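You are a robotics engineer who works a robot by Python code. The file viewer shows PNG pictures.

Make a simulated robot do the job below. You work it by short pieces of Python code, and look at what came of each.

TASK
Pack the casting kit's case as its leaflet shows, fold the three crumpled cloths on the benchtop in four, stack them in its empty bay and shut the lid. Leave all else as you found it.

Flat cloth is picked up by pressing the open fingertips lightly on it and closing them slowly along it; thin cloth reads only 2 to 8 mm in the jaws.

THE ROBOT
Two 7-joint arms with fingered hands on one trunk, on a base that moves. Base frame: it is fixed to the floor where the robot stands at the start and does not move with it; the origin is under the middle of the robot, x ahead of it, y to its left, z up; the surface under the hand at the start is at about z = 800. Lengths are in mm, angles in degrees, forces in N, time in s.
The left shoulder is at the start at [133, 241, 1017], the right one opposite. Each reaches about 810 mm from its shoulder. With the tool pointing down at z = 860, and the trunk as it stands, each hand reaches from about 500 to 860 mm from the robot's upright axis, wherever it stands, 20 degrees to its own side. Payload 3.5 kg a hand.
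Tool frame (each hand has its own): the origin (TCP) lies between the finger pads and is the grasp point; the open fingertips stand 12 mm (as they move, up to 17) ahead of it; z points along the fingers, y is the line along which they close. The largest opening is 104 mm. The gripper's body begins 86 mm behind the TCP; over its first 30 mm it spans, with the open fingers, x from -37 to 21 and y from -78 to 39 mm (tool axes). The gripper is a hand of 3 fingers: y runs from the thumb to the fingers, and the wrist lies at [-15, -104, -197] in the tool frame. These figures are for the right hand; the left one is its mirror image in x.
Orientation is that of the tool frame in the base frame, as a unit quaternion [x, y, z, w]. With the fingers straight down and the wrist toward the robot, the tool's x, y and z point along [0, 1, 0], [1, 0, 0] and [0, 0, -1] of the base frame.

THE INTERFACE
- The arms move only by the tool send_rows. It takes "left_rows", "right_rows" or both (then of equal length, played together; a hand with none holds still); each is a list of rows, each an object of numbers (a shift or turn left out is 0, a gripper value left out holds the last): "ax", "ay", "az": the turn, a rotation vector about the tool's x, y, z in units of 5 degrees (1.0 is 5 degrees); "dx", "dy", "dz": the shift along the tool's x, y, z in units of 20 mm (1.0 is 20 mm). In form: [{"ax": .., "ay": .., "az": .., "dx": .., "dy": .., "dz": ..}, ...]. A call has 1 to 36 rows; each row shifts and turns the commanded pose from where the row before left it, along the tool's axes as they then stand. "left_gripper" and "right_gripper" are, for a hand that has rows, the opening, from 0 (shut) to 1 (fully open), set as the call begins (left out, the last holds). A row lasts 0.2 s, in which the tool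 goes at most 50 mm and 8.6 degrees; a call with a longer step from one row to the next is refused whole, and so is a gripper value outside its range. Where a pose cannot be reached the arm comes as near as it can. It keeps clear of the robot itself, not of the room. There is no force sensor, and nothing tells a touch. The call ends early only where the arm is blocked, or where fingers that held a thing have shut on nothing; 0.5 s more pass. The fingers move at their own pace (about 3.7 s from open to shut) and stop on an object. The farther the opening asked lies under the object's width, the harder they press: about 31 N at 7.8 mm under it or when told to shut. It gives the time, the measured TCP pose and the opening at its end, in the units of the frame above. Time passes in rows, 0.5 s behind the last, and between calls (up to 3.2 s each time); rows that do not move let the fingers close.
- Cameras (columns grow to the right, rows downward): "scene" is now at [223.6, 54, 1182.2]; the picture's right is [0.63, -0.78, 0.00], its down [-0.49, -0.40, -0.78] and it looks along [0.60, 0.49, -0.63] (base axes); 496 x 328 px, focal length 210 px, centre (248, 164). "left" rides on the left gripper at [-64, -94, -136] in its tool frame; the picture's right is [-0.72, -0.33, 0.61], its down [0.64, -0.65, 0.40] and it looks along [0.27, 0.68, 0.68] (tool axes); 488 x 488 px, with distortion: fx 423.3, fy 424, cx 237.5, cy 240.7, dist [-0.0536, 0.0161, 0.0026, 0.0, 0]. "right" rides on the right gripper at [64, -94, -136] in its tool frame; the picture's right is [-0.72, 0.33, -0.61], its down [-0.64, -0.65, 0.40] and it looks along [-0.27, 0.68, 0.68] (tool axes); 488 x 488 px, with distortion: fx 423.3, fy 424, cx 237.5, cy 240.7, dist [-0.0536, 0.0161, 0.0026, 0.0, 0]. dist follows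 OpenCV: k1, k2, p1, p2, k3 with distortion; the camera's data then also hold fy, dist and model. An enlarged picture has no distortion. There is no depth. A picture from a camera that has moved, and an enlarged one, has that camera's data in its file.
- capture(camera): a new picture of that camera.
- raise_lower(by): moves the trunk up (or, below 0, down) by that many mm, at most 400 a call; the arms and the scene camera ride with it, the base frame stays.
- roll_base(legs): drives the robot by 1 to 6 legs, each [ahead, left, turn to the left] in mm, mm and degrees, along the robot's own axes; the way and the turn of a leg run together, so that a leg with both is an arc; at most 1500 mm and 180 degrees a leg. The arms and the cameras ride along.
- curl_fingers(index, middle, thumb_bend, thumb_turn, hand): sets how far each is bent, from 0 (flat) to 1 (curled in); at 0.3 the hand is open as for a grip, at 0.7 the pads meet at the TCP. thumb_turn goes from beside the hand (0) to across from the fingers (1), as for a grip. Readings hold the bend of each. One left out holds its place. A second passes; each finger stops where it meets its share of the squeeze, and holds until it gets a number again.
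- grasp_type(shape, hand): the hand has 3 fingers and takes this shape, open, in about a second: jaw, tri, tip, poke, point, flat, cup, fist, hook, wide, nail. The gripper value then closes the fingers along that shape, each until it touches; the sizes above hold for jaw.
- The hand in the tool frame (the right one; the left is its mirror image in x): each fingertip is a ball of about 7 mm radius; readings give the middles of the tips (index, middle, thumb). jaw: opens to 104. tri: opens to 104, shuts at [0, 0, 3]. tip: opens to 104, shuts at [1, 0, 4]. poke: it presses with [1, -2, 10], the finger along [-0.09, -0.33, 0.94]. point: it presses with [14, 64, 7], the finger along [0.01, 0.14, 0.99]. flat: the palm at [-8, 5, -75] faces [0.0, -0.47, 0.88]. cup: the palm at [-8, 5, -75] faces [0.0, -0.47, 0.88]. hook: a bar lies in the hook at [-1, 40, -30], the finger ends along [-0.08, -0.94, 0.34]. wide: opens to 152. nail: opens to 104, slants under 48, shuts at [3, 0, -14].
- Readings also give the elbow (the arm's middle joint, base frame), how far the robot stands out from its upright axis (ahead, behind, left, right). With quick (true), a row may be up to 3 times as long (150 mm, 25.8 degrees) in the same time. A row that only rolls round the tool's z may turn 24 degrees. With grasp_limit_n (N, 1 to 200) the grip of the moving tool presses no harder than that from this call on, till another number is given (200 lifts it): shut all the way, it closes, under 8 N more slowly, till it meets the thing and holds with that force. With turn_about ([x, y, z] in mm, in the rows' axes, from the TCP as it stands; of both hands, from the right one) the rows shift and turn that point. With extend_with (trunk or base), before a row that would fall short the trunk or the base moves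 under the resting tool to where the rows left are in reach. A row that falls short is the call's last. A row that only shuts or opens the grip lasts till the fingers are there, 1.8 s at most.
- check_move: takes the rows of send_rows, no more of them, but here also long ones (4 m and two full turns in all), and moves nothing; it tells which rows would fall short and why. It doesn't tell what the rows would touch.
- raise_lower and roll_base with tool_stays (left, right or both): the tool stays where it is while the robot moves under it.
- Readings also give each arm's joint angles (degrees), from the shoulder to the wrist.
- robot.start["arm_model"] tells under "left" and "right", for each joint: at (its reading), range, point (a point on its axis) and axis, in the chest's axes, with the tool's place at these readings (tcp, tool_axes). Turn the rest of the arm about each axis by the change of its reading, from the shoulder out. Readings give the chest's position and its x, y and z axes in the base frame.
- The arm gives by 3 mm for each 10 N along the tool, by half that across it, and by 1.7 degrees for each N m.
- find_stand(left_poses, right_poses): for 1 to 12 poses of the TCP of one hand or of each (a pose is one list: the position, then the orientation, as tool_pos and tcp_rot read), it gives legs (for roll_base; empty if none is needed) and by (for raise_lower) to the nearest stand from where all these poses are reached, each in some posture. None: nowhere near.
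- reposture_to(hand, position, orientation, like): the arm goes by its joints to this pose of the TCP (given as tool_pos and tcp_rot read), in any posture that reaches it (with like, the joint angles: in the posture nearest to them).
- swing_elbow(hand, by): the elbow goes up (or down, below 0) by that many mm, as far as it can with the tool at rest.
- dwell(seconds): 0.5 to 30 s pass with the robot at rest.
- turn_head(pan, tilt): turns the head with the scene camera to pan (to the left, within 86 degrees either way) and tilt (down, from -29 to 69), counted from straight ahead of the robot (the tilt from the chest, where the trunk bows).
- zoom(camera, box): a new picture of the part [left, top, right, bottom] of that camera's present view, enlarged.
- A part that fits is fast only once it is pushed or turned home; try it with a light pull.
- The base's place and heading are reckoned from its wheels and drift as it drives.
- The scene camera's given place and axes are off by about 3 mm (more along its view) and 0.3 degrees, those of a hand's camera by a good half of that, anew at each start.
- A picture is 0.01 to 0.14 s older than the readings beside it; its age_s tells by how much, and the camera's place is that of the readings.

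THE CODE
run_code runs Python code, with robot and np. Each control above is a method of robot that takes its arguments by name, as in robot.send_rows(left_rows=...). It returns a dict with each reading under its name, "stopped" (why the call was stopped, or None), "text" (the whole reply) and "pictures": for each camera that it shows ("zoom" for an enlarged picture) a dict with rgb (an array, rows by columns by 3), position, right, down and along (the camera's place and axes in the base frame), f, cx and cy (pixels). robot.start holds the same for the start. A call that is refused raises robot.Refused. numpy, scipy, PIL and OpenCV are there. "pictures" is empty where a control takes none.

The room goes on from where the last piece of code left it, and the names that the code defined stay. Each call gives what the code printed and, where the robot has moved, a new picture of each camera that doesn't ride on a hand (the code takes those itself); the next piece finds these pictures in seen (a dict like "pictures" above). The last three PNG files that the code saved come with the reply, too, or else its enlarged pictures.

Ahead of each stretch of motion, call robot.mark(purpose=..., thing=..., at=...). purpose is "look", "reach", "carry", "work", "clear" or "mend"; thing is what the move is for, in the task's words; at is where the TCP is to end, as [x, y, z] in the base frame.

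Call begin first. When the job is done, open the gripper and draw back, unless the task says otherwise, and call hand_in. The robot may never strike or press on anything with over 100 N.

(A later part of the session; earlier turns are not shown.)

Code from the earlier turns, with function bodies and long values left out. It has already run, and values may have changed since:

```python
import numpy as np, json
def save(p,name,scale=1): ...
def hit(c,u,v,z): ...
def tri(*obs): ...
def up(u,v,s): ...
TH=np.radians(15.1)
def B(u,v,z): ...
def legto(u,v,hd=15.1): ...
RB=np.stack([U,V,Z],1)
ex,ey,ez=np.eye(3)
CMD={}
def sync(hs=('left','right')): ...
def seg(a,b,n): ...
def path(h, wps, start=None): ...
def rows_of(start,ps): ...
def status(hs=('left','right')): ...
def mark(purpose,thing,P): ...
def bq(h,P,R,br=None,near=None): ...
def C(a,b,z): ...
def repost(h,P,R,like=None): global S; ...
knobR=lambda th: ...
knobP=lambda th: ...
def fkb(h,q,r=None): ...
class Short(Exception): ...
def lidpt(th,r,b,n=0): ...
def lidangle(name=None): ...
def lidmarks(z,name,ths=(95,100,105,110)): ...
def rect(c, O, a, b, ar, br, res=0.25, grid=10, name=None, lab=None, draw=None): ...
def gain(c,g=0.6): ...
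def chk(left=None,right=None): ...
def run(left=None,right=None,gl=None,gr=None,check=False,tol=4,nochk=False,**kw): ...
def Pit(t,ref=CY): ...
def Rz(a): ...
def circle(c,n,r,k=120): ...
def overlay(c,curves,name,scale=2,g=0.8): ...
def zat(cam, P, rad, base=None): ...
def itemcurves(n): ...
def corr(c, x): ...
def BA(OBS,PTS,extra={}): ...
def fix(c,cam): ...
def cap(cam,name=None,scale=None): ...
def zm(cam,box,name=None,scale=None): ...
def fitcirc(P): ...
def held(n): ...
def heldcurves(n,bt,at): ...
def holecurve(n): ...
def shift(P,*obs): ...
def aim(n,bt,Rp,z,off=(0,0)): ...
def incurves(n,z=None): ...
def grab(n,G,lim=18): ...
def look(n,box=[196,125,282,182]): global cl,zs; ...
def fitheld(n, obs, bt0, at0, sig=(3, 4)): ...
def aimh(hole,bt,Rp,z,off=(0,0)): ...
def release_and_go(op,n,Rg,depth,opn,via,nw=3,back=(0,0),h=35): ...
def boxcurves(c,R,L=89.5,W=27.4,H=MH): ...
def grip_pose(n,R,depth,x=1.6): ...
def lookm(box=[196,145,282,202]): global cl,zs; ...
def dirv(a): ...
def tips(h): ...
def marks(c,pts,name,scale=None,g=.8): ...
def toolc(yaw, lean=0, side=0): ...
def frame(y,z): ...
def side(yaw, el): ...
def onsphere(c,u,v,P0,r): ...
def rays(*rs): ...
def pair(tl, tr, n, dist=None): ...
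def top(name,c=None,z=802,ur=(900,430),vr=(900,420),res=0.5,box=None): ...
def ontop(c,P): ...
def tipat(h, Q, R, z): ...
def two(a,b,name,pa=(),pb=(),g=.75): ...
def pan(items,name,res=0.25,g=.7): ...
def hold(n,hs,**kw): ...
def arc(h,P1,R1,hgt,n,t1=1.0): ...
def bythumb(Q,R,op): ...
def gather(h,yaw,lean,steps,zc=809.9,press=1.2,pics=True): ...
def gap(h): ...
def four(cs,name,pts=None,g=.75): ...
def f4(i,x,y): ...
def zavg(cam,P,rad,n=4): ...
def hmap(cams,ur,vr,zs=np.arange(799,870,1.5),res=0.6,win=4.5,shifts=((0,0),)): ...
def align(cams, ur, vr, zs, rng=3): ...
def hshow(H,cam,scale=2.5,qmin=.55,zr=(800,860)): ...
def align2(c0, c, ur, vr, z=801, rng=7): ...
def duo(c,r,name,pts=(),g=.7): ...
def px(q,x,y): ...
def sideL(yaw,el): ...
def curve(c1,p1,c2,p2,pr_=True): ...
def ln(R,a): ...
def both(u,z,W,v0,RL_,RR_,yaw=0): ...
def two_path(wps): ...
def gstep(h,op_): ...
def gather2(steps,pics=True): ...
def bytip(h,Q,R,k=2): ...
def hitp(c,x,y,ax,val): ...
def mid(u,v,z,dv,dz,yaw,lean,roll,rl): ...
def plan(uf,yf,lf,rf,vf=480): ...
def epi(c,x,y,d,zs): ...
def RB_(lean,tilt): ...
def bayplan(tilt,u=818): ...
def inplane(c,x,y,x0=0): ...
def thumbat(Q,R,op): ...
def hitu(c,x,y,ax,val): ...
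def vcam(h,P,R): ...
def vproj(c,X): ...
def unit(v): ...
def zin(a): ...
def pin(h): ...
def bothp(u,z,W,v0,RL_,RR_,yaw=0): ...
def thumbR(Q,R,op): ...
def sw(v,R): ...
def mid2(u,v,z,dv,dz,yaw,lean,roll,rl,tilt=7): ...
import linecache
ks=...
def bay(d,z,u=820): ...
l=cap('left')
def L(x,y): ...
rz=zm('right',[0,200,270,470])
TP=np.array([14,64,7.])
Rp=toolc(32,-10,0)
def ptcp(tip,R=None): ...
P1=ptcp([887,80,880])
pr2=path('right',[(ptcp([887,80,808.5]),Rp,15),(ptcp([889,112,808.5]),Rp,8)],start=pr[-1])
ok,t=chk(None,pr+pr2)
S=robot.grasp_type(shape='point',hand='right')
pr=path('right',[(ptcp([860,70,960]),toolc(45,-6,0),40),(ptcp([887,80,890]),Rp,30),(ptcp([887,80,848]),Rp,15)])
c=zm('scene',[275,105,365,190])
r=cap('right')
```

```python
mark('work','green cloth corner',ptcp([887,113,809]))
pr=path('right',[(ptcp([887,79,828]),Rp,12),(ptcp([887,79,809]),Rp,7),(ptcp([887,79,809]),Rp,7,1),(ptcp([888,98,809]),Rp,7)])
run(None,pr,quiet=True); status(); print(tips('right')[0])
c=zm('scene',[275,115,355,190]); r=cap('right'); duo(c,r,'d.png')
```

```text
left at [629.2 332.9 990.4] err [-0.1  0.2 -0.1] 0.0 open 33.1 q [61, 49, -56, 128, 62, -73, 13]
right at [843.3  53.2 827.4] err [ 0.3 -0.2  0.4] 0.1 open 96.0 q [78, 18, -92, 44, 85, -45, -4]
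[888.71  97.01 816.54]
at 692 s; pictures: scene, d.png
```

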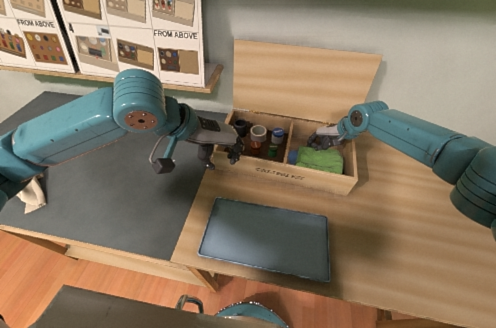

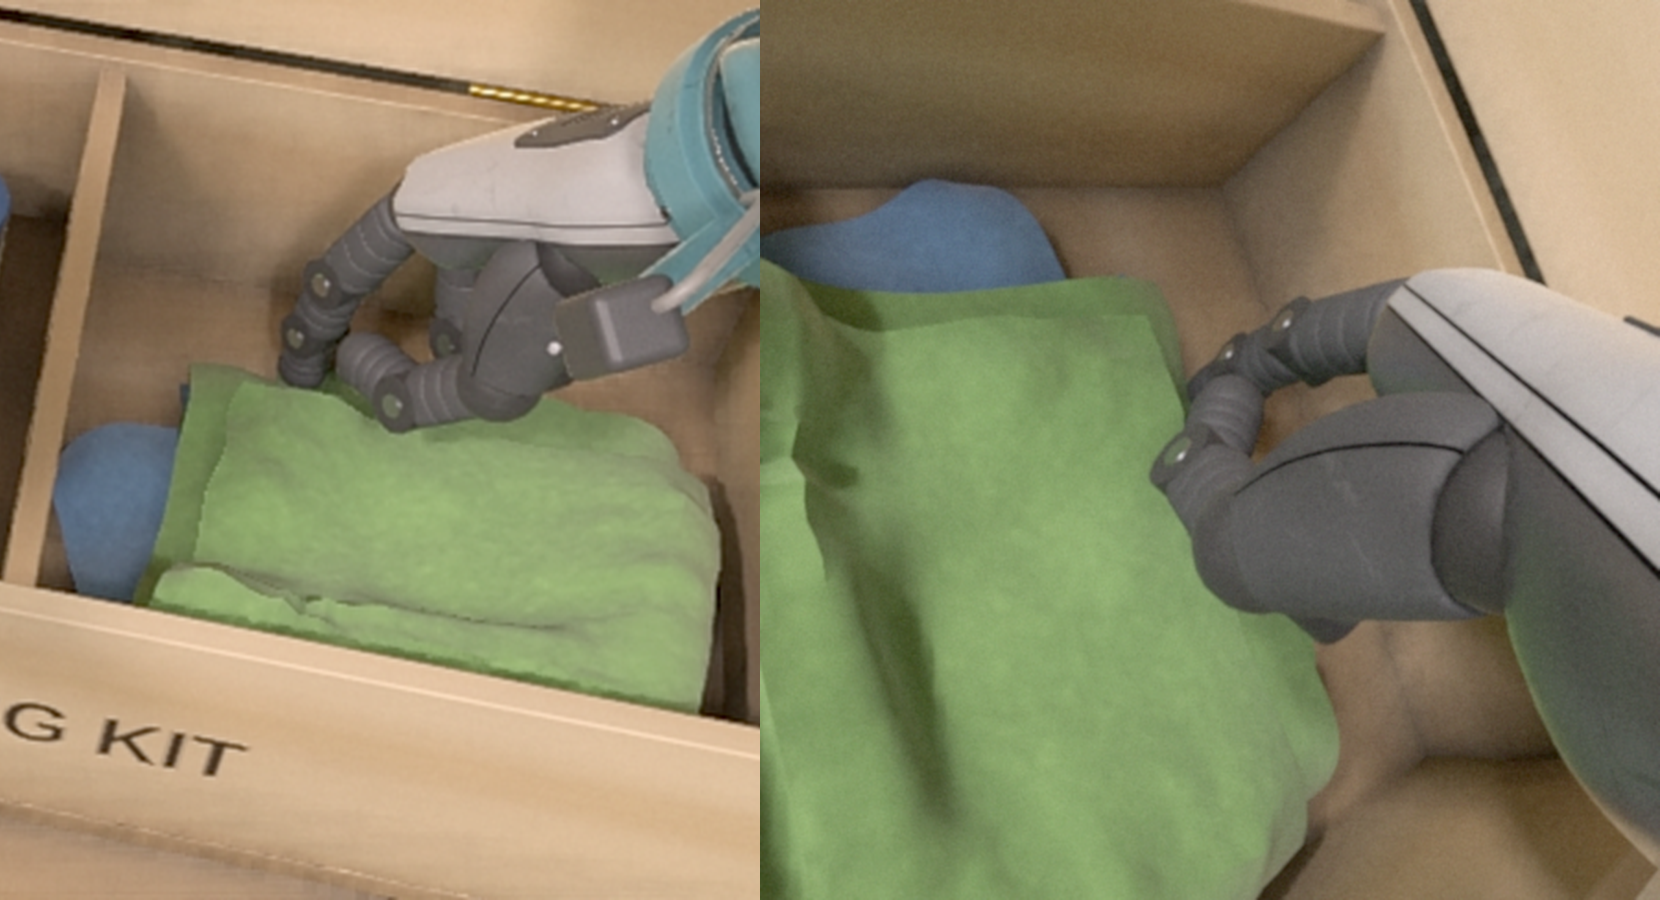

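```python
pr=path('right',[(ptcp([890,112,809]),Rp,7),(ptcp([893,112,835]),Rp,13),(ptcp([880,100,900]),Rp,35),(ptcp([780,60,990]),toolc(40,-4,0),45)])
mark('work','green cloth corner',pr[-1][0])
run(None,pr,quiet=True); status()
c=zm('scene',[275,115,365,190]); r=cap('right'); duo(c,r,'d.png')
rect(gain(c,.7),[0,0,830],ey,ex,(200,-50),(950,700),res=0.25,grid=10,lab=20,name='t.png')
```

```text
left at [629.5 333.  990.2] err [ 0.1  0.4 -0.3] 0.0 open 33.1 q [61, 49, -56, 128, 62, -73, 13]
right at [ 735.3   16.  1008.3] err [0.3 0.6 0.3] 0.3 open 0.0 q [95, 51, -90, 102, 82, -57, 13]
at 695 s; pictures: scene, d.png, t.png
```

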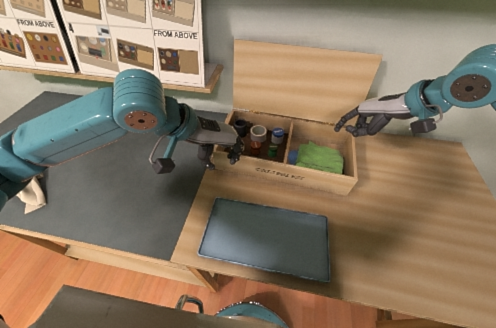

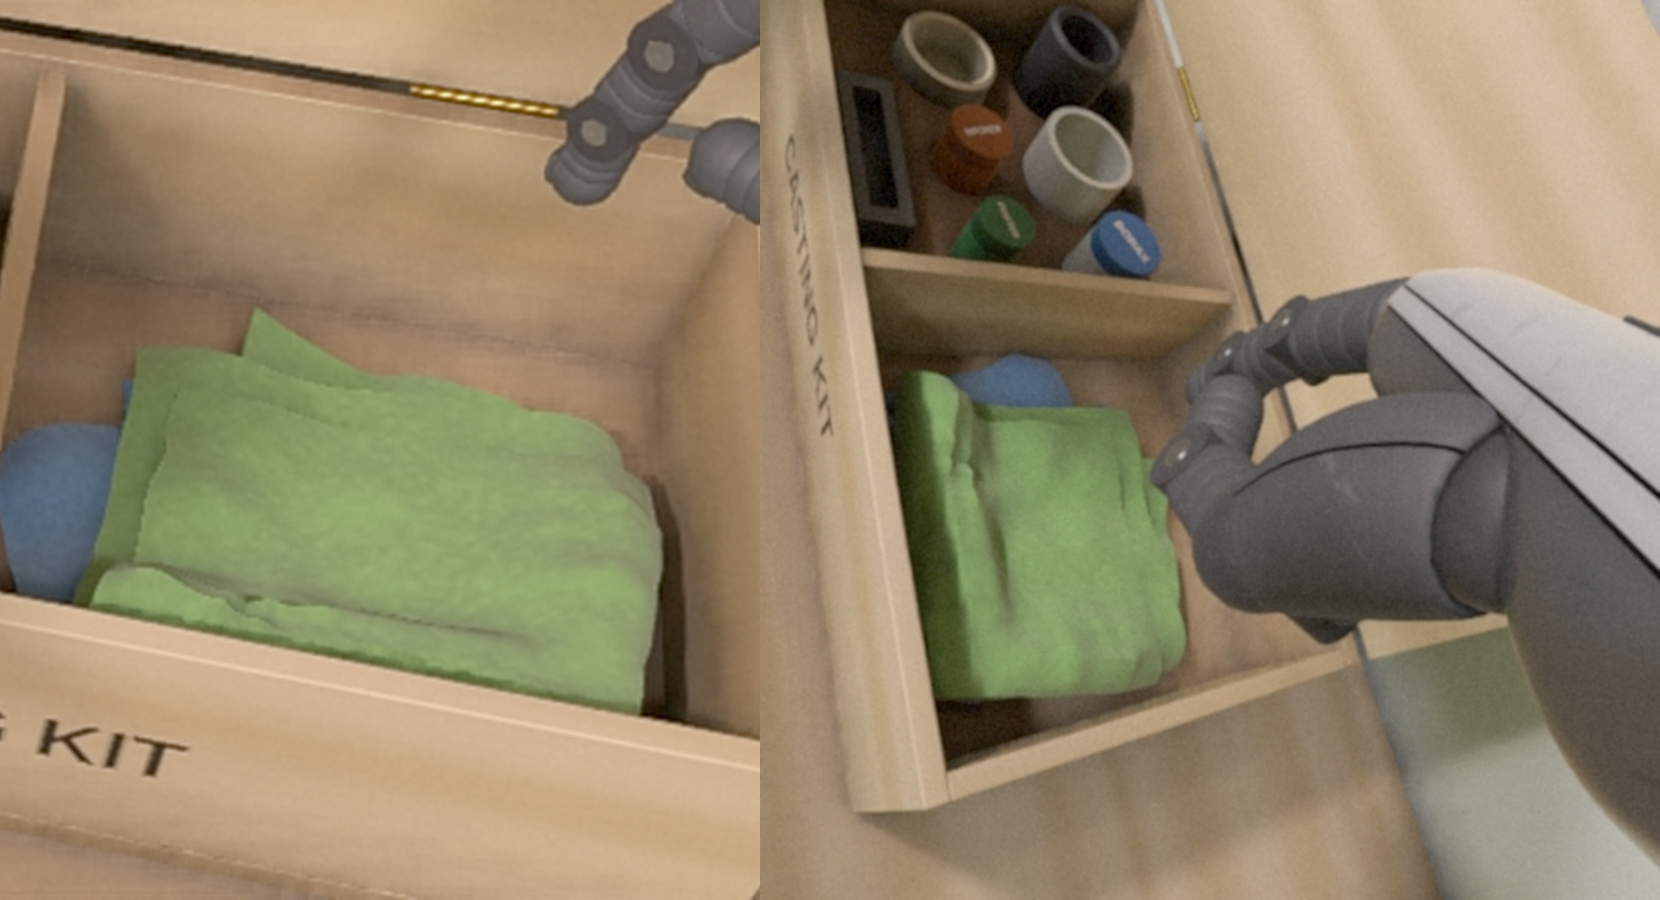

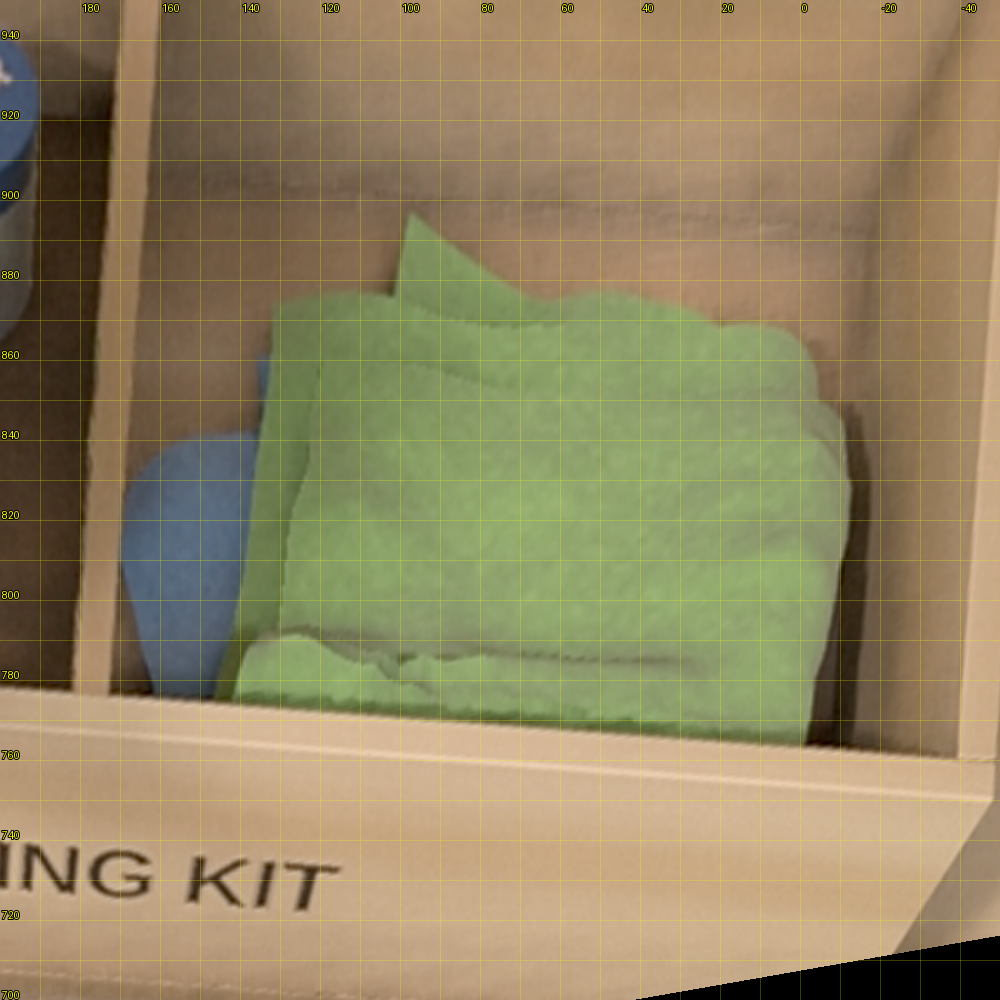

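```python
mark('reach','white cloth',[490,900,830])
S=robot.grasp_type(shape='jaw',hand='right')
S=robot.roll_base(legs=[legto(125,675,15.1)]); print(S['stopped'],S['robot x, y, heading'],RB.T@np.array([*S['robot x, y, heading'][:2],0])); sync(); status()
c=zat('scene',[560,980,820],150); save(gain(c,.8),'s.png',2.5)
r=zat('right',[560,980,820],160); l=cap('left'); two(l,r,'lr.png')
```

```text
Traceback (most recent call last):
  File "code298", line 3, in <module>
    S=robot.roll_base(legs=[legto(125,675,15.1)]); print(S['stopped'],S['robot x, y, heading'],RB.T@np.array([*S['robot x, y, heading'][:2],0])); sync(); status()
Refused: 126418.14240162514 is not a number from -1500 to 1500
at 697 s; pictures: scene
```

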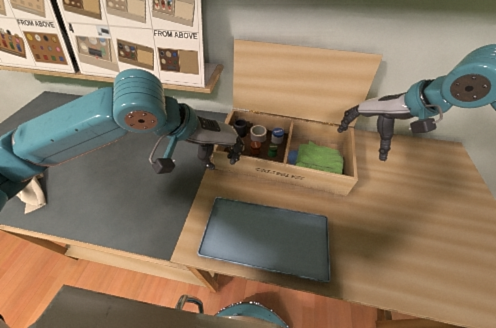

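```python
import types
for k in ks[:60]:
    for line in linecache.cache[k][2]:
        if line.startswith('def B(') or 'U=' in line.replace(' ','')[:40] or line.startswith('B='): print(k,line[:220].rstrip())
fs={n:f for n,f in globals().items() if isinstance(f,types.FunctionType)}
def names(co):
    s=set(co.co_names)
    for q in co.co_consts:
        if isinstance(q,types.CodeType): s|=names(q)
    return s
for g in ('U','L','W','W2','W3','TP','P1','Rp','cb','cz','rz','lz','n','t','ok','c','r','l','pr','pl','PL','RL','ks','k','src','f','q','nm','xy','z'):
    print(g,[n for n,f in fs.items() if g in names(f.__code__)])
```

```text
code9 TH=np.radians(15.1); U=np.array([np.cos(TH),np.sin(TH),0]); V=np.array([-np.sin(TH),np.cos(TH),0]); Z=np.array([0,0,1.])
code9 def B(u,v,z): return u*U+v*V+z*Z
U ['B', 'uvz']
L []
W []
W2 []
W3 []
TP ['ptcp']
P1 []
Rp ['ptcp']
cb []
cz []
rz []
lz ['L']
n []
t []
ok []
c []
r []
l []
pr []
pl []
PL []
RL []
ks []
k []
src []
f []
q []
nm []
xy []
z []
at 697 s; pictures: none, as the robot has not moved
```

```python
U=np.array([np.cos(TH),np.sin(TH),0]); print(np.degrees(TH),B(1,0,0),B(0,1,0),B(0,0,1))
lg=legto(125,675,15.1); print(lg)
assert abs(lg[1]-470)<15 and abs(lg[0]+75)<15
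S=robot.roll_base(legs=[lg]); print(S['stopped'],S['robot x, y, heading'],RB.T@np.array([*S['robot x, y, heading'][:2],0])); sync(); status()
c=zat('scene',[560,980,820],150); save(gain(c,.8),'s.png',2.5)
r=zat('right',[560,980,820],160); l=cap('left'); two(l,r,'lr.png')
```

```text
15.1 [0.97 0.26 0.  ] [-0.26  0.97  0.  ] [0. 0. 1.]
[-75.78928347424842, 471.18418949651226, -0.3000000000000007]
None [-49.2, 679.2, 15.3] [129.43 668.57   0.  ]
left at [553.1 794.2 990.4] err [0. 0. 0.] 0.0 open 33.1 q [61, 49, -56, 128, 62, -73, 13]
right at [ 658.6  476.9 1008.3] err [0. 0. 0.] 0.0 open 96.0 q [95, 51, -90, 102, 82, -57, 13]
at 705 s; pictures: scene, s.png, lr.png
```

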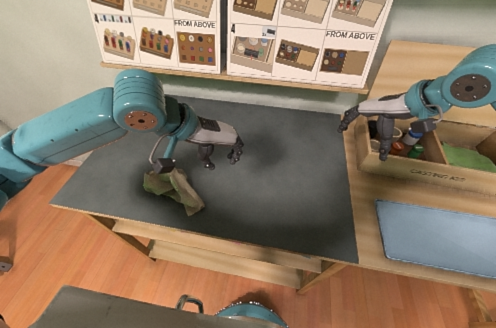

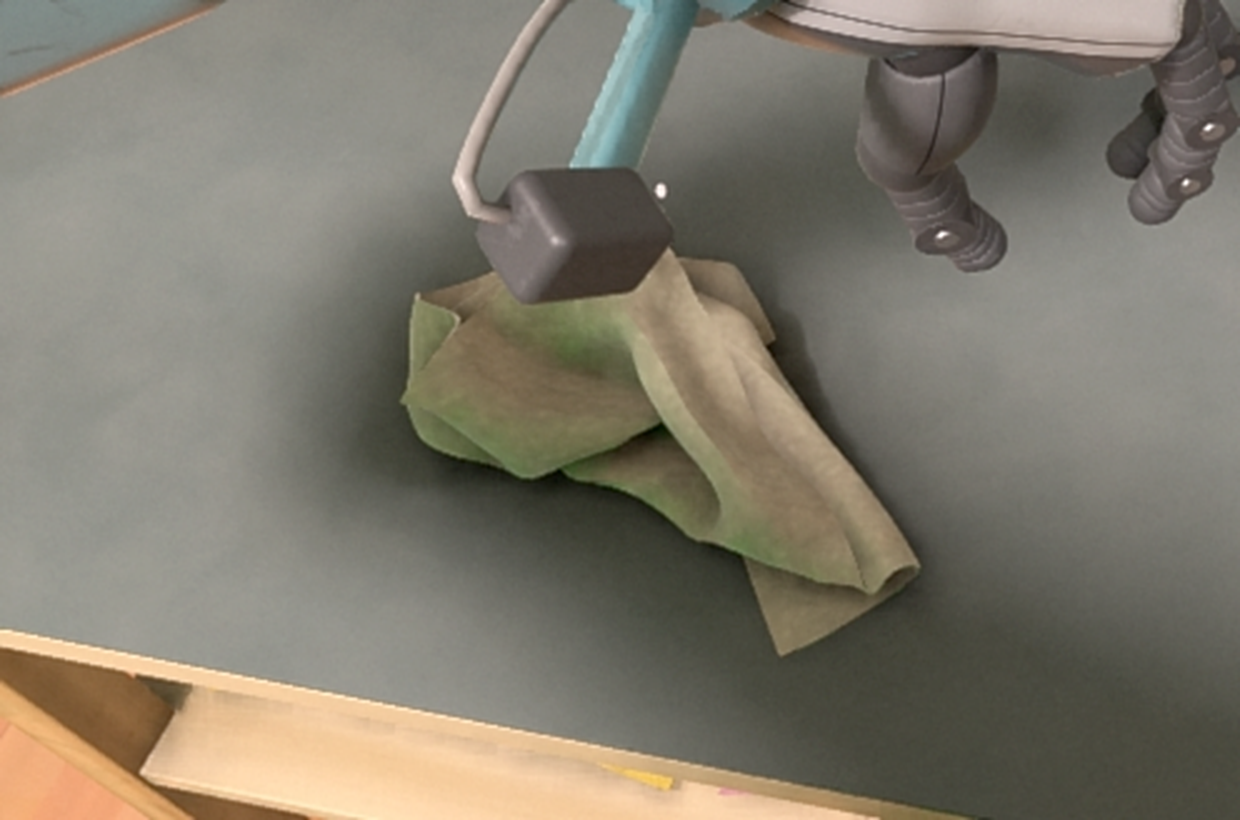

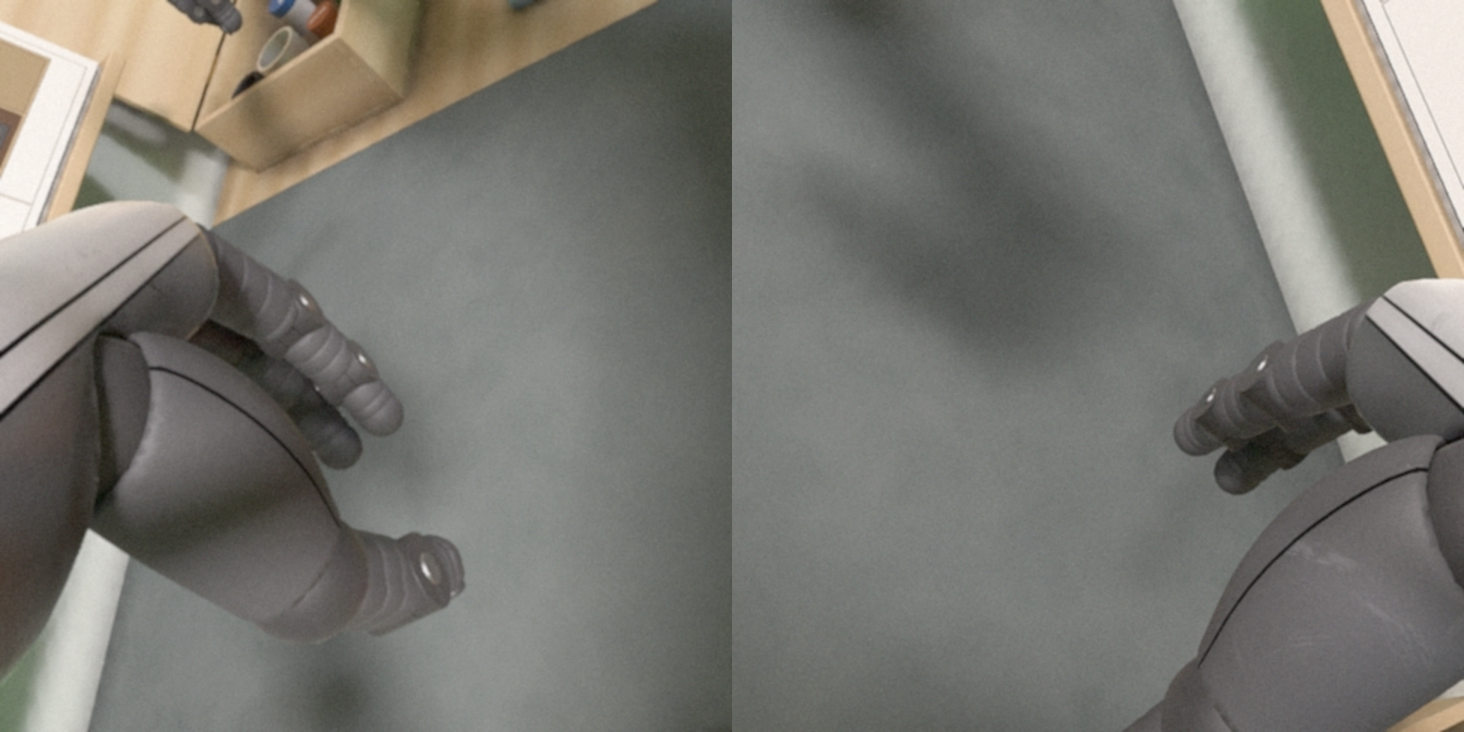

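```python
pts=[[484,896,802],[548,1068,815],[629,999,858],[609,943,805],[560,980,820]]
for P,R in [([530,668,1010],side(20,24)),([540,690,960],side(10,40)),([540,700,950],side(5,45))]:
    v=vcam('right',P,R); print(v['position'].round(0),[vproj(v,X) for X in pts],chk(None,path('right',[(P,R,45)]))[1][:100])
for P,R in [([470,1080,940],toolc(-30,10)),([500,1100,940],toolc(-45,10)),([520,1110,930],toolc(-60,15)),([450,1000,930],toolc(0,10))]:
    v=vcam('left',P,R); print(v['position'].round(0),[vproj(v,X) for X in pts],chk(path('left',[(P,R,45)]),None)[1][:100])
cw=zat('scene',[560,985,825],110); top('t.png',cw,z=812,ur=(680,440),vr=(1110,860),res=0.25)
```

```text
[ 475.  544. 1124.] [[132, 431], [96, 329], [149, 274], [185, 325], [134, 338]] 9 rows: every row is in reach
[ 458.  612. 1096.] [[4, 420], [-50, 293], [31, 229], [75, 292], [7, 306]] 8 rows: every row is in reach
[ 451.  641. 1091.] [[-33, 427], [-109, 289], [-11, 217], [40, 285], [-38, 302]] 7 rows: every row is in reach
[ 337. 1083. 1058.] [[504, 163], [308, 342], [253, 217], [335, 200], [348, 234]] 7 rows: every row is in reach
[ 373. 1137. 1058.] [[480, 144], [336, 346], [249, 235], [322, 211], [350, 234]] 7 rows: every row is in reach
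[ 402. 1187. 1037.] [[444, 151], [351, 355], [240, 265], [307, 241], [341, 248]] 8 rows: every row is in reach
[ 334.  936. 1048.] [[511, 263], [251, 342], [255, 202], [350, 205], [329, 260]] 7 rows: left hand would fall short: row 4, 5, 6, 7 (row 4: joint 4 at its end (1 is at the shoulder)
at 711 s; pictures: scene, t.png
```

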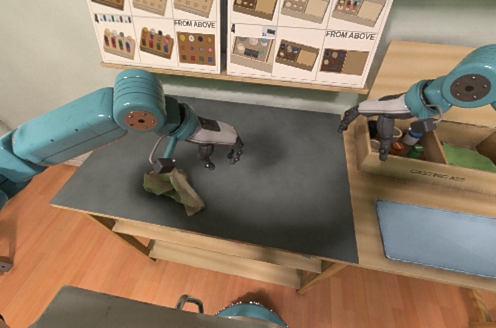

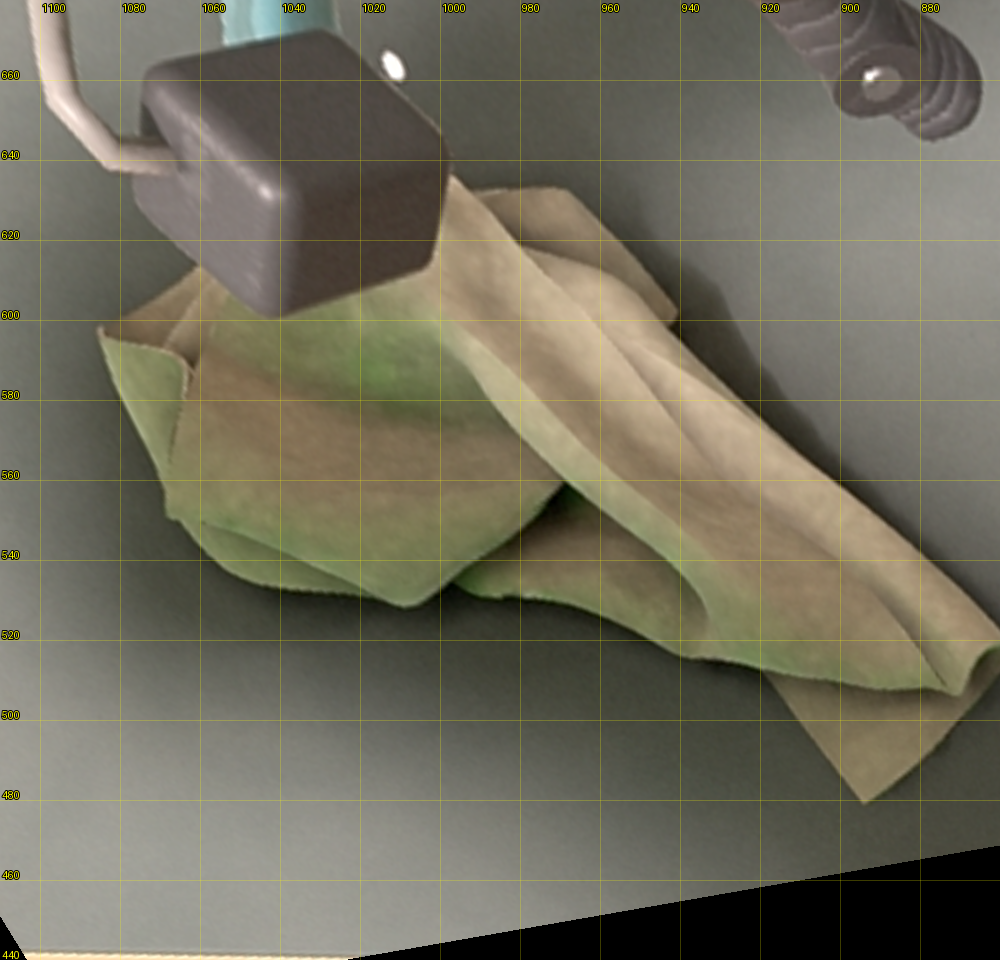

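```python
pl=path('left',[([525,1000,975],toolc(-55,6),48),([515,1125,930],toolc(-55,18),45)])
pr=path('right',[([530,668,1010],side(20,24),40)])
print(len(pl),len(pr),chk(pl,pr)[1][:200])
mark('reach','white cloth',[555,1060,830])
run(pl,pr,gl=32,gr=36,quiet=True); status()
G=np.array([565,1010,825.])
cg=zat('scene',G,100); lg=zat('left',G,100); rg=zat('right',G,110)
duo(cg,lg,'d.png'); save(gain(rg,.7),'r.png',2)
```

```text
8 9 9 rows: every row is in reach
left at [ 515.2 1124.1  929.5] err [ 0.2 -0.9 -0.5] 0.4 open 31.2 q [39, 94, -64, 89, 163, -50, -104]
right at [ 530.   666.5 1009.3] err [ 0.  -1.5 -0.7] 0.1 open 37.0 q [65, 52, -83, 120, 72, -13, 67]
at 716 s; pictures: scene, d.png, r.png
```

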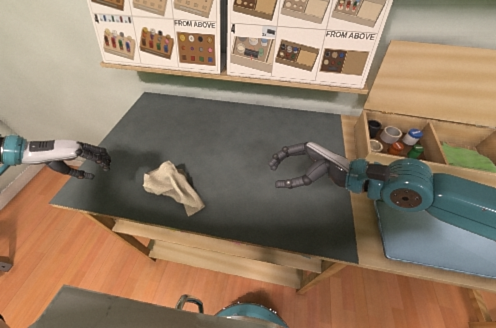

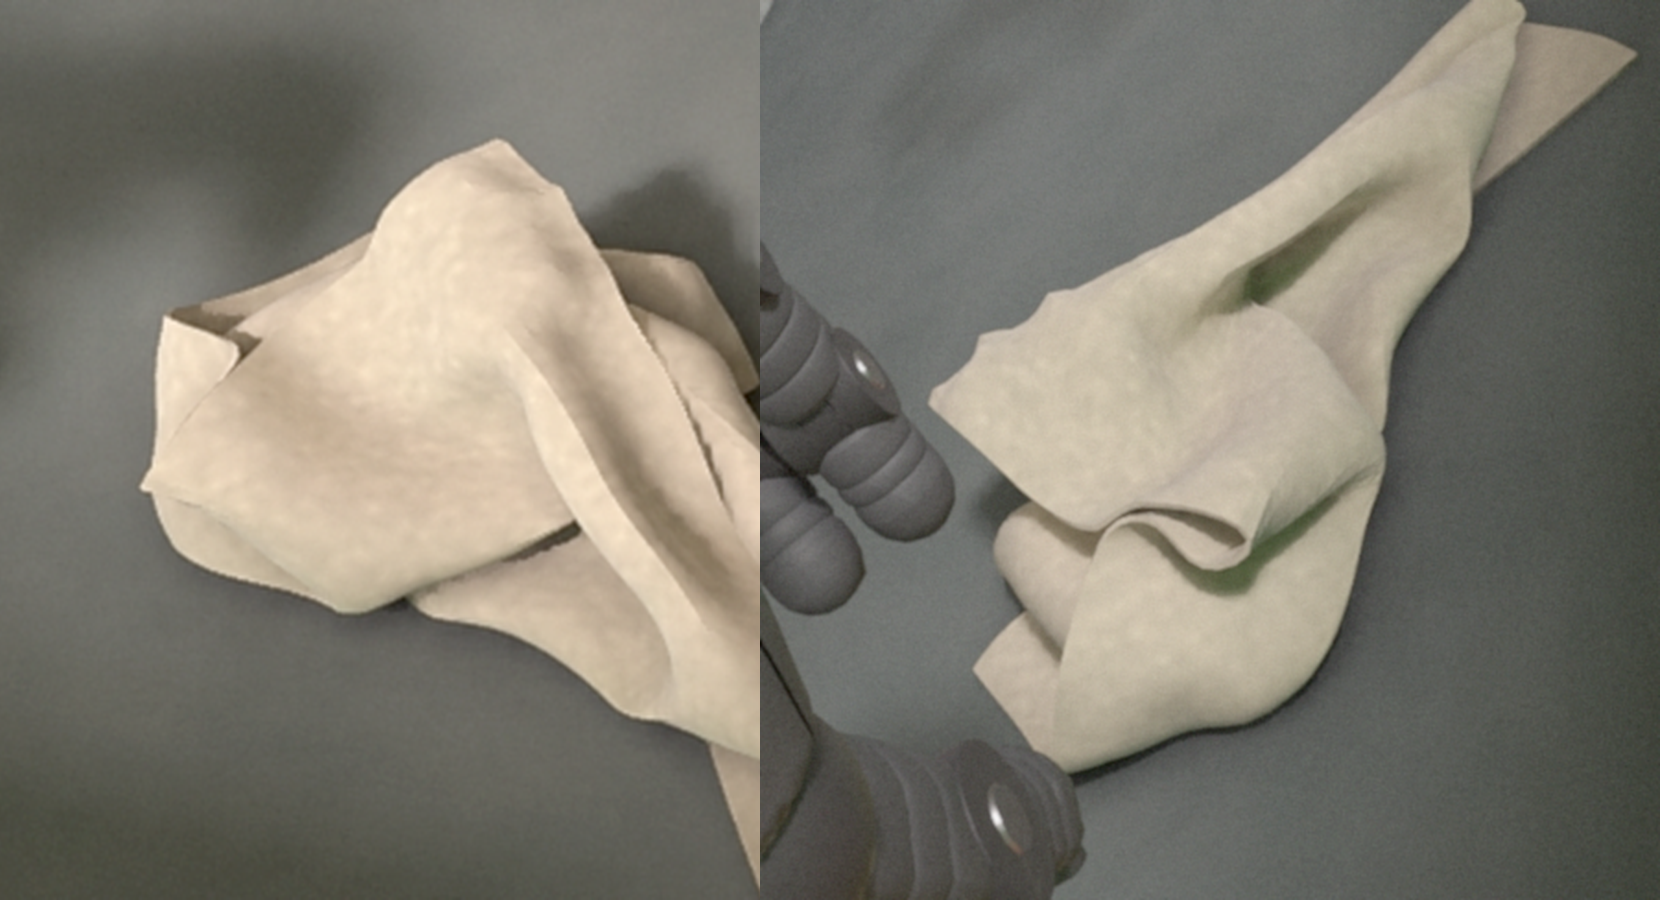

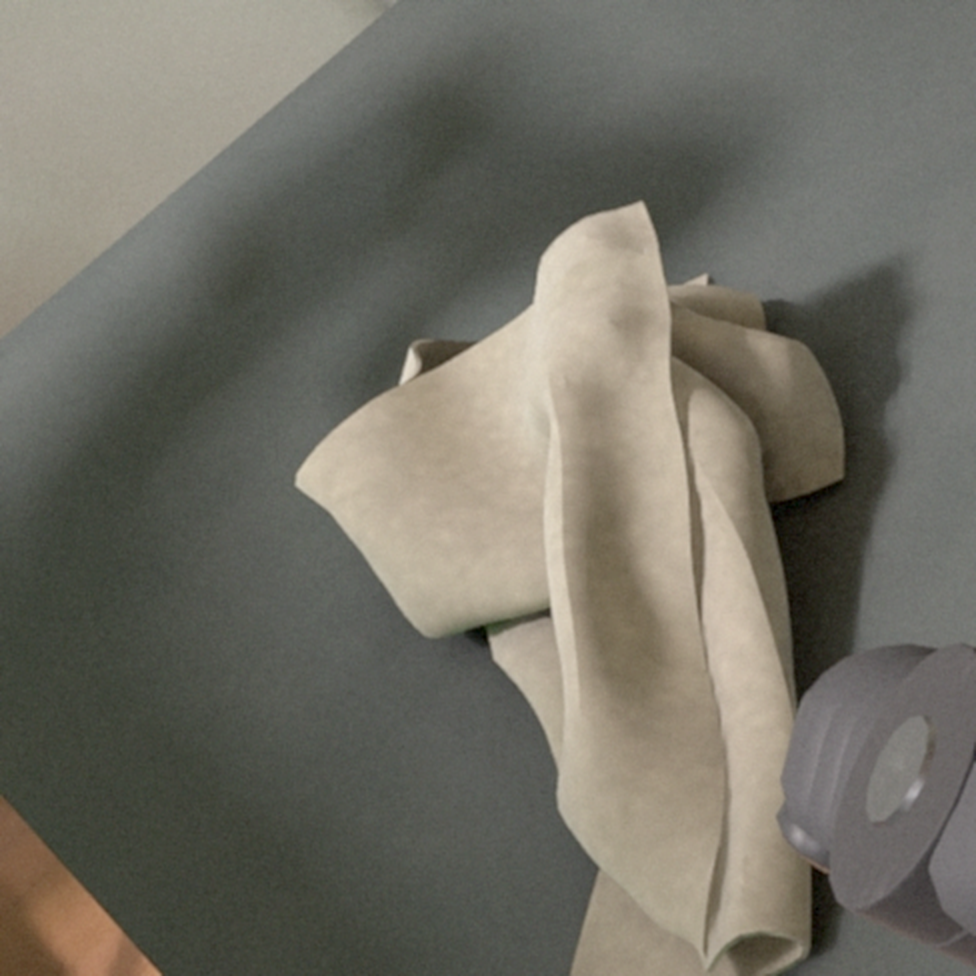

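```python
Rr=lambda x,y:(rg,*up(x,y,2))
T=tri(px(cg,497,140),px(lg,932,402),Rr(643,202)); print(T)
print('edge1 (left)'); E1=curve(lg,[(955,425),(985,452),(1025,490),(1060,520),(1100,530),(1150,508),(1200,508),(1245,535)],cg,[(497,140),(460,153),(420,175),(385,205),(370,240),(355,262),(300,305),(250,345),(200,400),(165,455),(145,487)])
print('edge2'); E2=curve(cg,[(520,162),(545,183),(560,190),(580,225),(600,255),(630,305),(670,385),(705,460)],lg,[(932,402),(936,387),(965,365),(980,337),(1020,325),(1050,293),(1090,280),(1150,250),(1250,195),(1330,140)])
for xy in [(650,230),(660,270),(668,310),(672,370),(690,470)]: print(xy,[hit(*Rr(*xy),z).round(0).tolist() for z in (840,850,860)])
print('lobe',[hit(*px(lg,1000,550),z).round(0).tolist() for z in (815,825,835)], 'corner2',[hit(*px(lg,975,668),z).round(0).tolist() for z in (805,815,825)])
```

```text
(array([ 628.75, 1001.45,  855.68]), [1.0, 0.9, 1.1])
edge1 (left)
(955, 425) [ 611.7 1014.7  858.5] 0.0 [411. 183.]
(985, 452) [ 604.4 1020.9  853.3] 0.0 [379. 219.]
(1025, 490) [ 597.4 1027.2  844.2] 0.0 [353. 263.]
(1060, 520) [ 586.5 1035.7  841.4] 0.0 [301. 305.]
(1100, 530) [ 572.9 1041.5  842.3] 0.0 [247. 348.]
(1150, 508) [ 556.5 1042.1  846.8] 0.1 [203. 397.]
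(1200, 508) [ 544.6 1043.8  845.7] 0.0 [171. 445.]
(1245, 535) [ 537.1 1048.1  840.3] 0.0 [146. 485.]
edge2
(520, 162) [623.1 994.5 856.1] 0.0 [951. 376.]
(545, 183) [619.  987.  855.3] 0.0 [973. 351.]
(560, 190) [617.5 982.9 855.4] 0.0 [981. 337.]
(580, 225) [612.4 977.5 850.4] 0.0 [1013.  327.]
(600, 255) [605.8 970.4 849.5] 0.0 [1042.  301.]
(630, 305) [597.6 961.7 843.8] 0.0 [1088.  281.]
(670, 385) [583.1 948.7 836.5] 0.0 [1161.  244.]
(705, 460) [568.9 936.7 830.8] 0.0 [1228.  207.]
(650, 230) [[632.0, 1016.0, 840.0], [627.0, 1000.0, 850.0], [621.0, 983.0, 860.0]]
(660, 270) [[623.0, 1000.0, 840.0], [618.0, 984.0, 850.0], [612.0, 968.0, 860.0]]
(668, 310) [[614.0, 985.0, 840.0], [609.0, 970.0, 850.0], [604.0, 954.0, 860.0]]
(672, 370) [[601.0, 967.0, 840.0], [597.0, 952.0, 850.0], [592.0, 937.0, 860.0]]
(690, 470) [[582.0, 936.0, 840.0], [578.0, 922.0, 850.0], [574.0, 908.0, 860.0]]
lobe [[634.0, 1019.0, 815.0], [622.0, 1027.0, 825.0], [610.0, 1036.0, 835.0]] corner2 [[641.0, 1047.0, 805.0], [630.0, 1054.0, 815.0], [618.0, 1061.0, 825.0]]
at 716 s; pictures: none, as the robot has not moved
```

```python
def fingerat(Q,R,op): return np.asarray(Q,float)-R@np.array([2.5,op/2+7.5,3.5])
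print(S['left_fingertips'])
for yaw,le,sd in [(10,-38,0),(10,-32,0),(0,-38,0),(-10,-38,0),(0,-35,10),(0,-35,-10)]:
    Rw=toolc(yaw,le,sd)
    pl=path('left',[(fingerat([600,1070,925],toolc(-25,-10),31),toolc(-25,-10),25),(fingerat([652,1006,890],Rw,31),Rw,22),(fingerat([647,1004.5,846],Rw,31),Rw,15),(fingerat([612,998.5,846.5],Rw,31),Rw,9)])
    print(yaw,le,sd,chk(pl,None)[1][:250])
```

```text
[[-6.1, 22.7, 4.3], [10.5, 22.0, 4.5], [-0.6, -24.6, 3.8]]
10 -38 0 18 rows: every row is in reach
10 -32 0 17 rows: every row is in reach
0 -38 0 17 rows: every row is in reach
-10 -38 0 17 rows: every row is in reach
0 -35 10 17 rows: every row is in reach
0 -35 -10 17 rows: every row is in reach
at 716 s; pictures: scene
```

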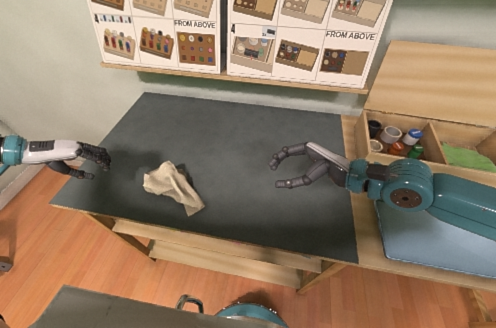

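```python
Rw=toolc(8,-38,0)
mark('reach','white cloth',fingerat([612,998.5,846.5],Rw,31))
pl=path('left',[(fingerat([600,1070,925],toolc(-25,-10),31),toolc(-25,-10),25),(fingerat([652,1006,890],Rw,31),Rw,22),(fingerat([647,1004.5,846],Rw,31),Rw,15),(fingerat([612,998.5,846.5],Rw,31),Rw,9)])
run(pl,None,quiet=True); print(tips('left').round(1)); status()
Pq=[610,998,855]
rg=zat('right',Pq,55); lg=zat('left',Pq,55); duo(rg,lg,'d.png')
```

```text
[[ 611.6  988.4  845.5]
 [ 608.8 1004.8  845.7]
 [ 574.3  989.   875. ]]
left at [595.7 992.5 862.8] err [-0.8 -1.3 -0.6] 0.4 open 31.2 q [59, 48, -57, 81, 66, -90, 34]
right at [ 530.1  666.7 1009.3] err [ 0.1 -1.3 -0.7] 0.1 open 37.0 q [65, 52, -83, 120, 72, -13, 66]
at 720 s; pictures: scene, d.png
```

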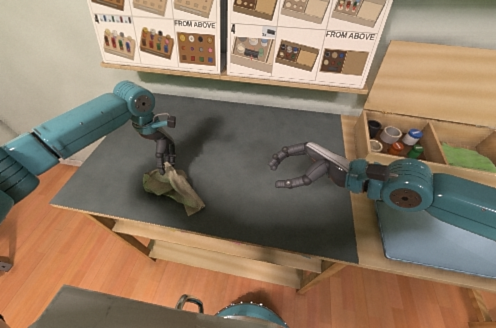

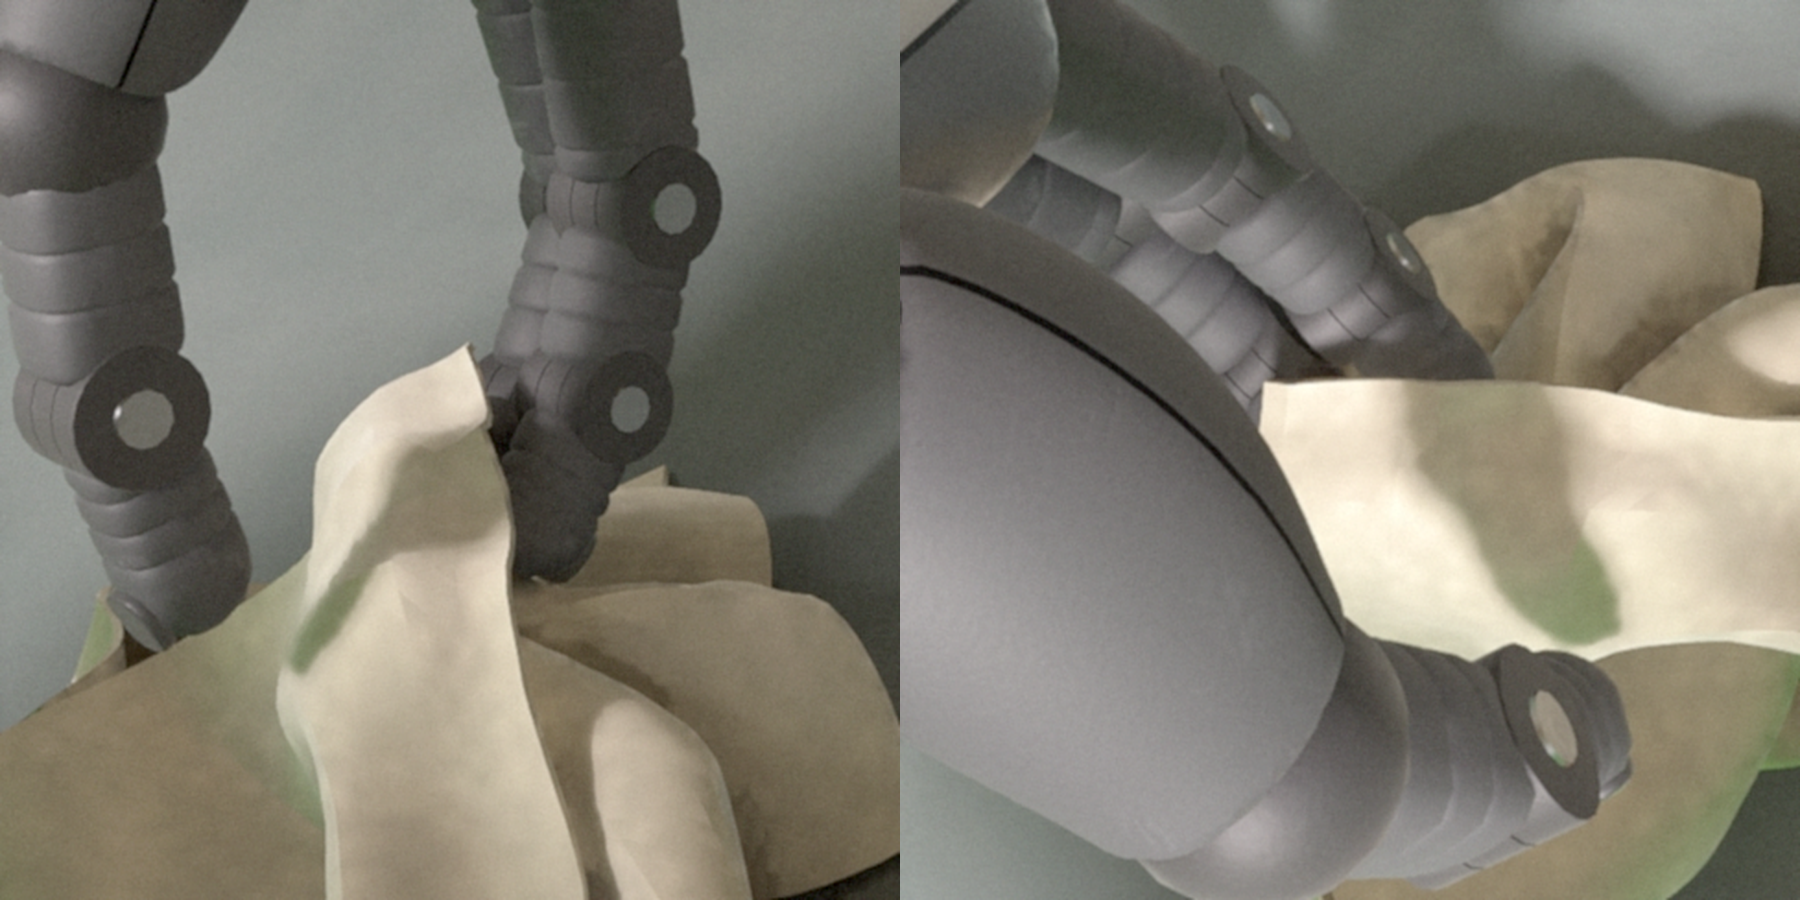

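```python
P0=CMD['left'][0]
pl=path('left',[(P0+[3,2,1],Rw,40,5)]); pl+=[pl[-1]]*2
run(pl,None,gl=0,quiet=True,grasp_limit_n=20); print(tips('left').round(1),gap('left'),S['left_fingertips'])
rg=zat('right',Pq,55); lg=zat('left',Pq,55); duo(rg,lg,'d.png')
```

```text
[[ 598.4  986.9  860. ]
 [ 597.5 1004.8  858.4]
 [ 590.7  995.8  865.7]] [13.1 13.4] [[-7.2, 1.2, 4.1], [10.6, 3.3, 4.4], [2.6, -7.4, 3.5]]
at 724 s; pictures: scene, d.png
```

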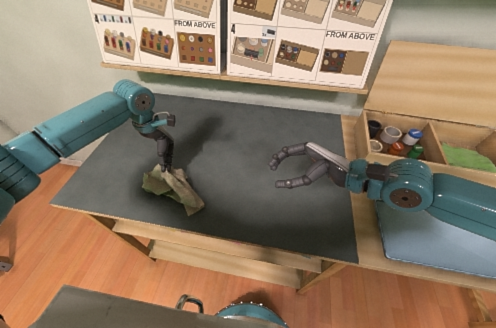

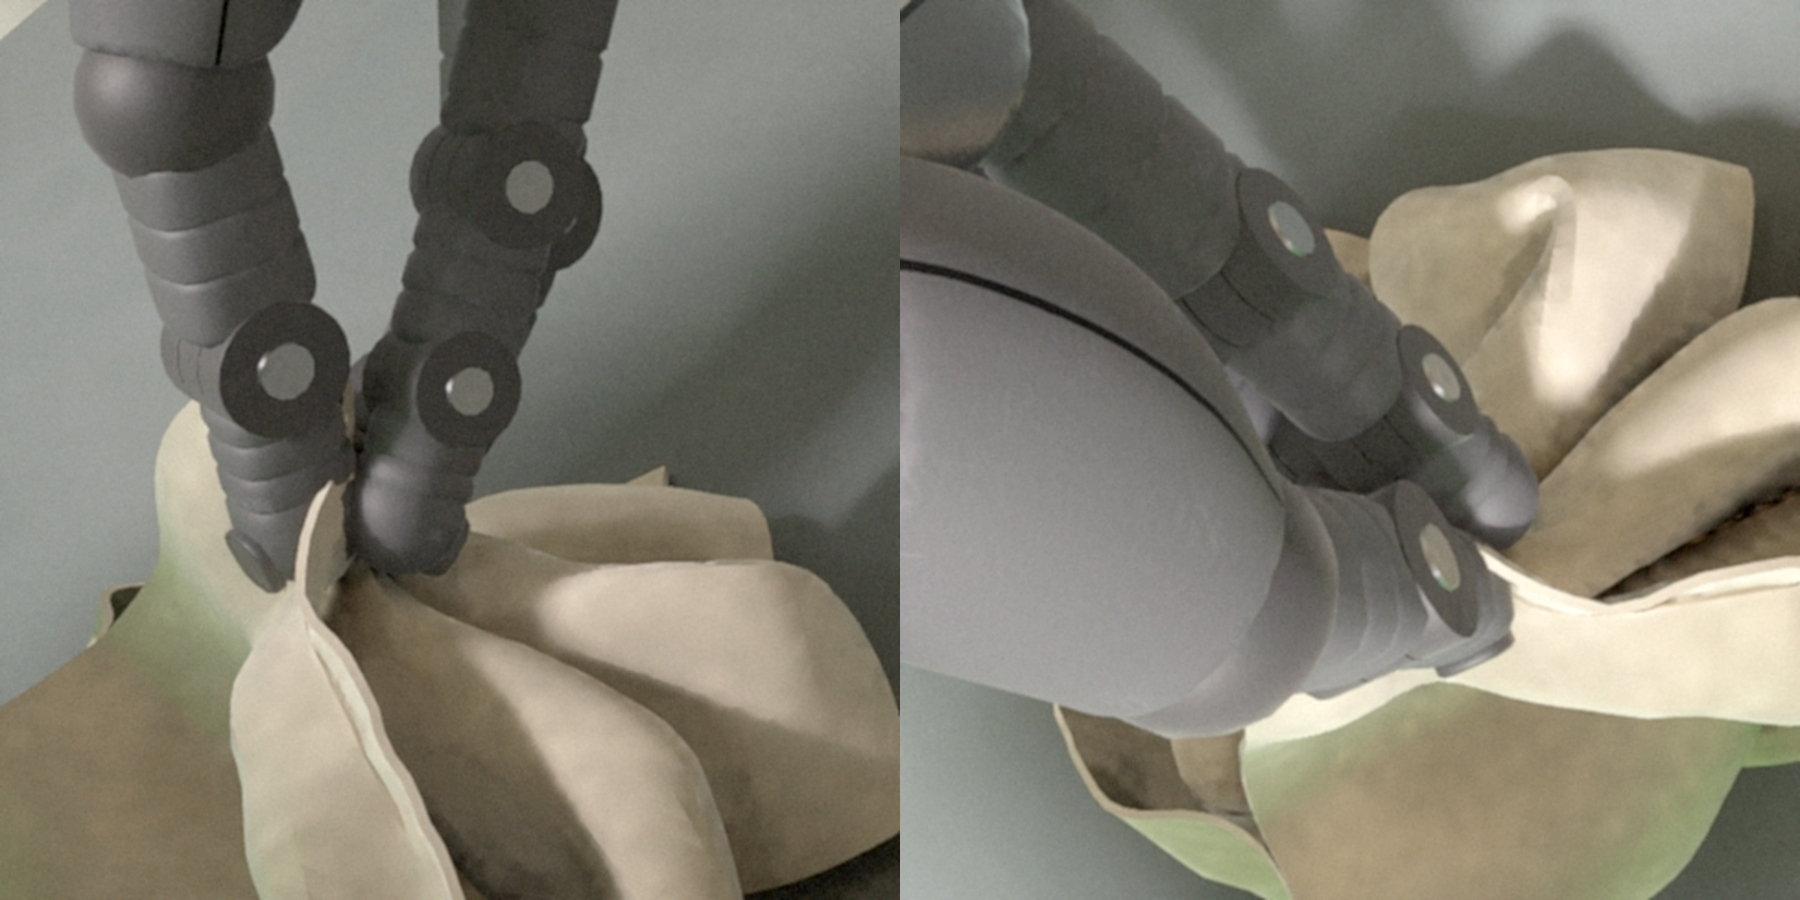

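```python
H=np.array([595,782,1200.]); RH=sideL(-10,50)
pl=path('left',[([602,990,930],toolc(5,-24),25),([615,930,1080],ln(sideL(-2,72),-8),42),([610,850,1185],ln(sideL(-6,58),-2),35),(H,RH,25)])
ok,t=chk(pl,None); print(t[:200])
mark('carry','white cloth',H)
run(pl,None,quiet=True); print(gap('left'),S['left_fingertips']); status()
c=zm('scene',[150,30,300,200]); r=zm('right',[0,0,400,400]); duo(c,r,'d.png'); l=cap('left'); save(gain(l,.8),'l.png',2)
```

```text
14 rows: every row is in reach
[12.2 12. ] [[-6.2, 0.5, 3.3], [10.6, 3.3, 4.4], [3.8, -6.5, 3.6]]
left at [ 594.9  780.5 1200. ] err [-0.1 -1.5  0. ] 0.2 open 0.0 q [75, 47, -36, 117, 82, -78, 65]
right at [ 530.   666.9 1009.4] err [ 0.  -1.1 -0.6] 0.2 open 37.0 q [65, 52, -83, 120, 72, -13, 67]
at 729 s; pictures: scene, d.png, l.png
```

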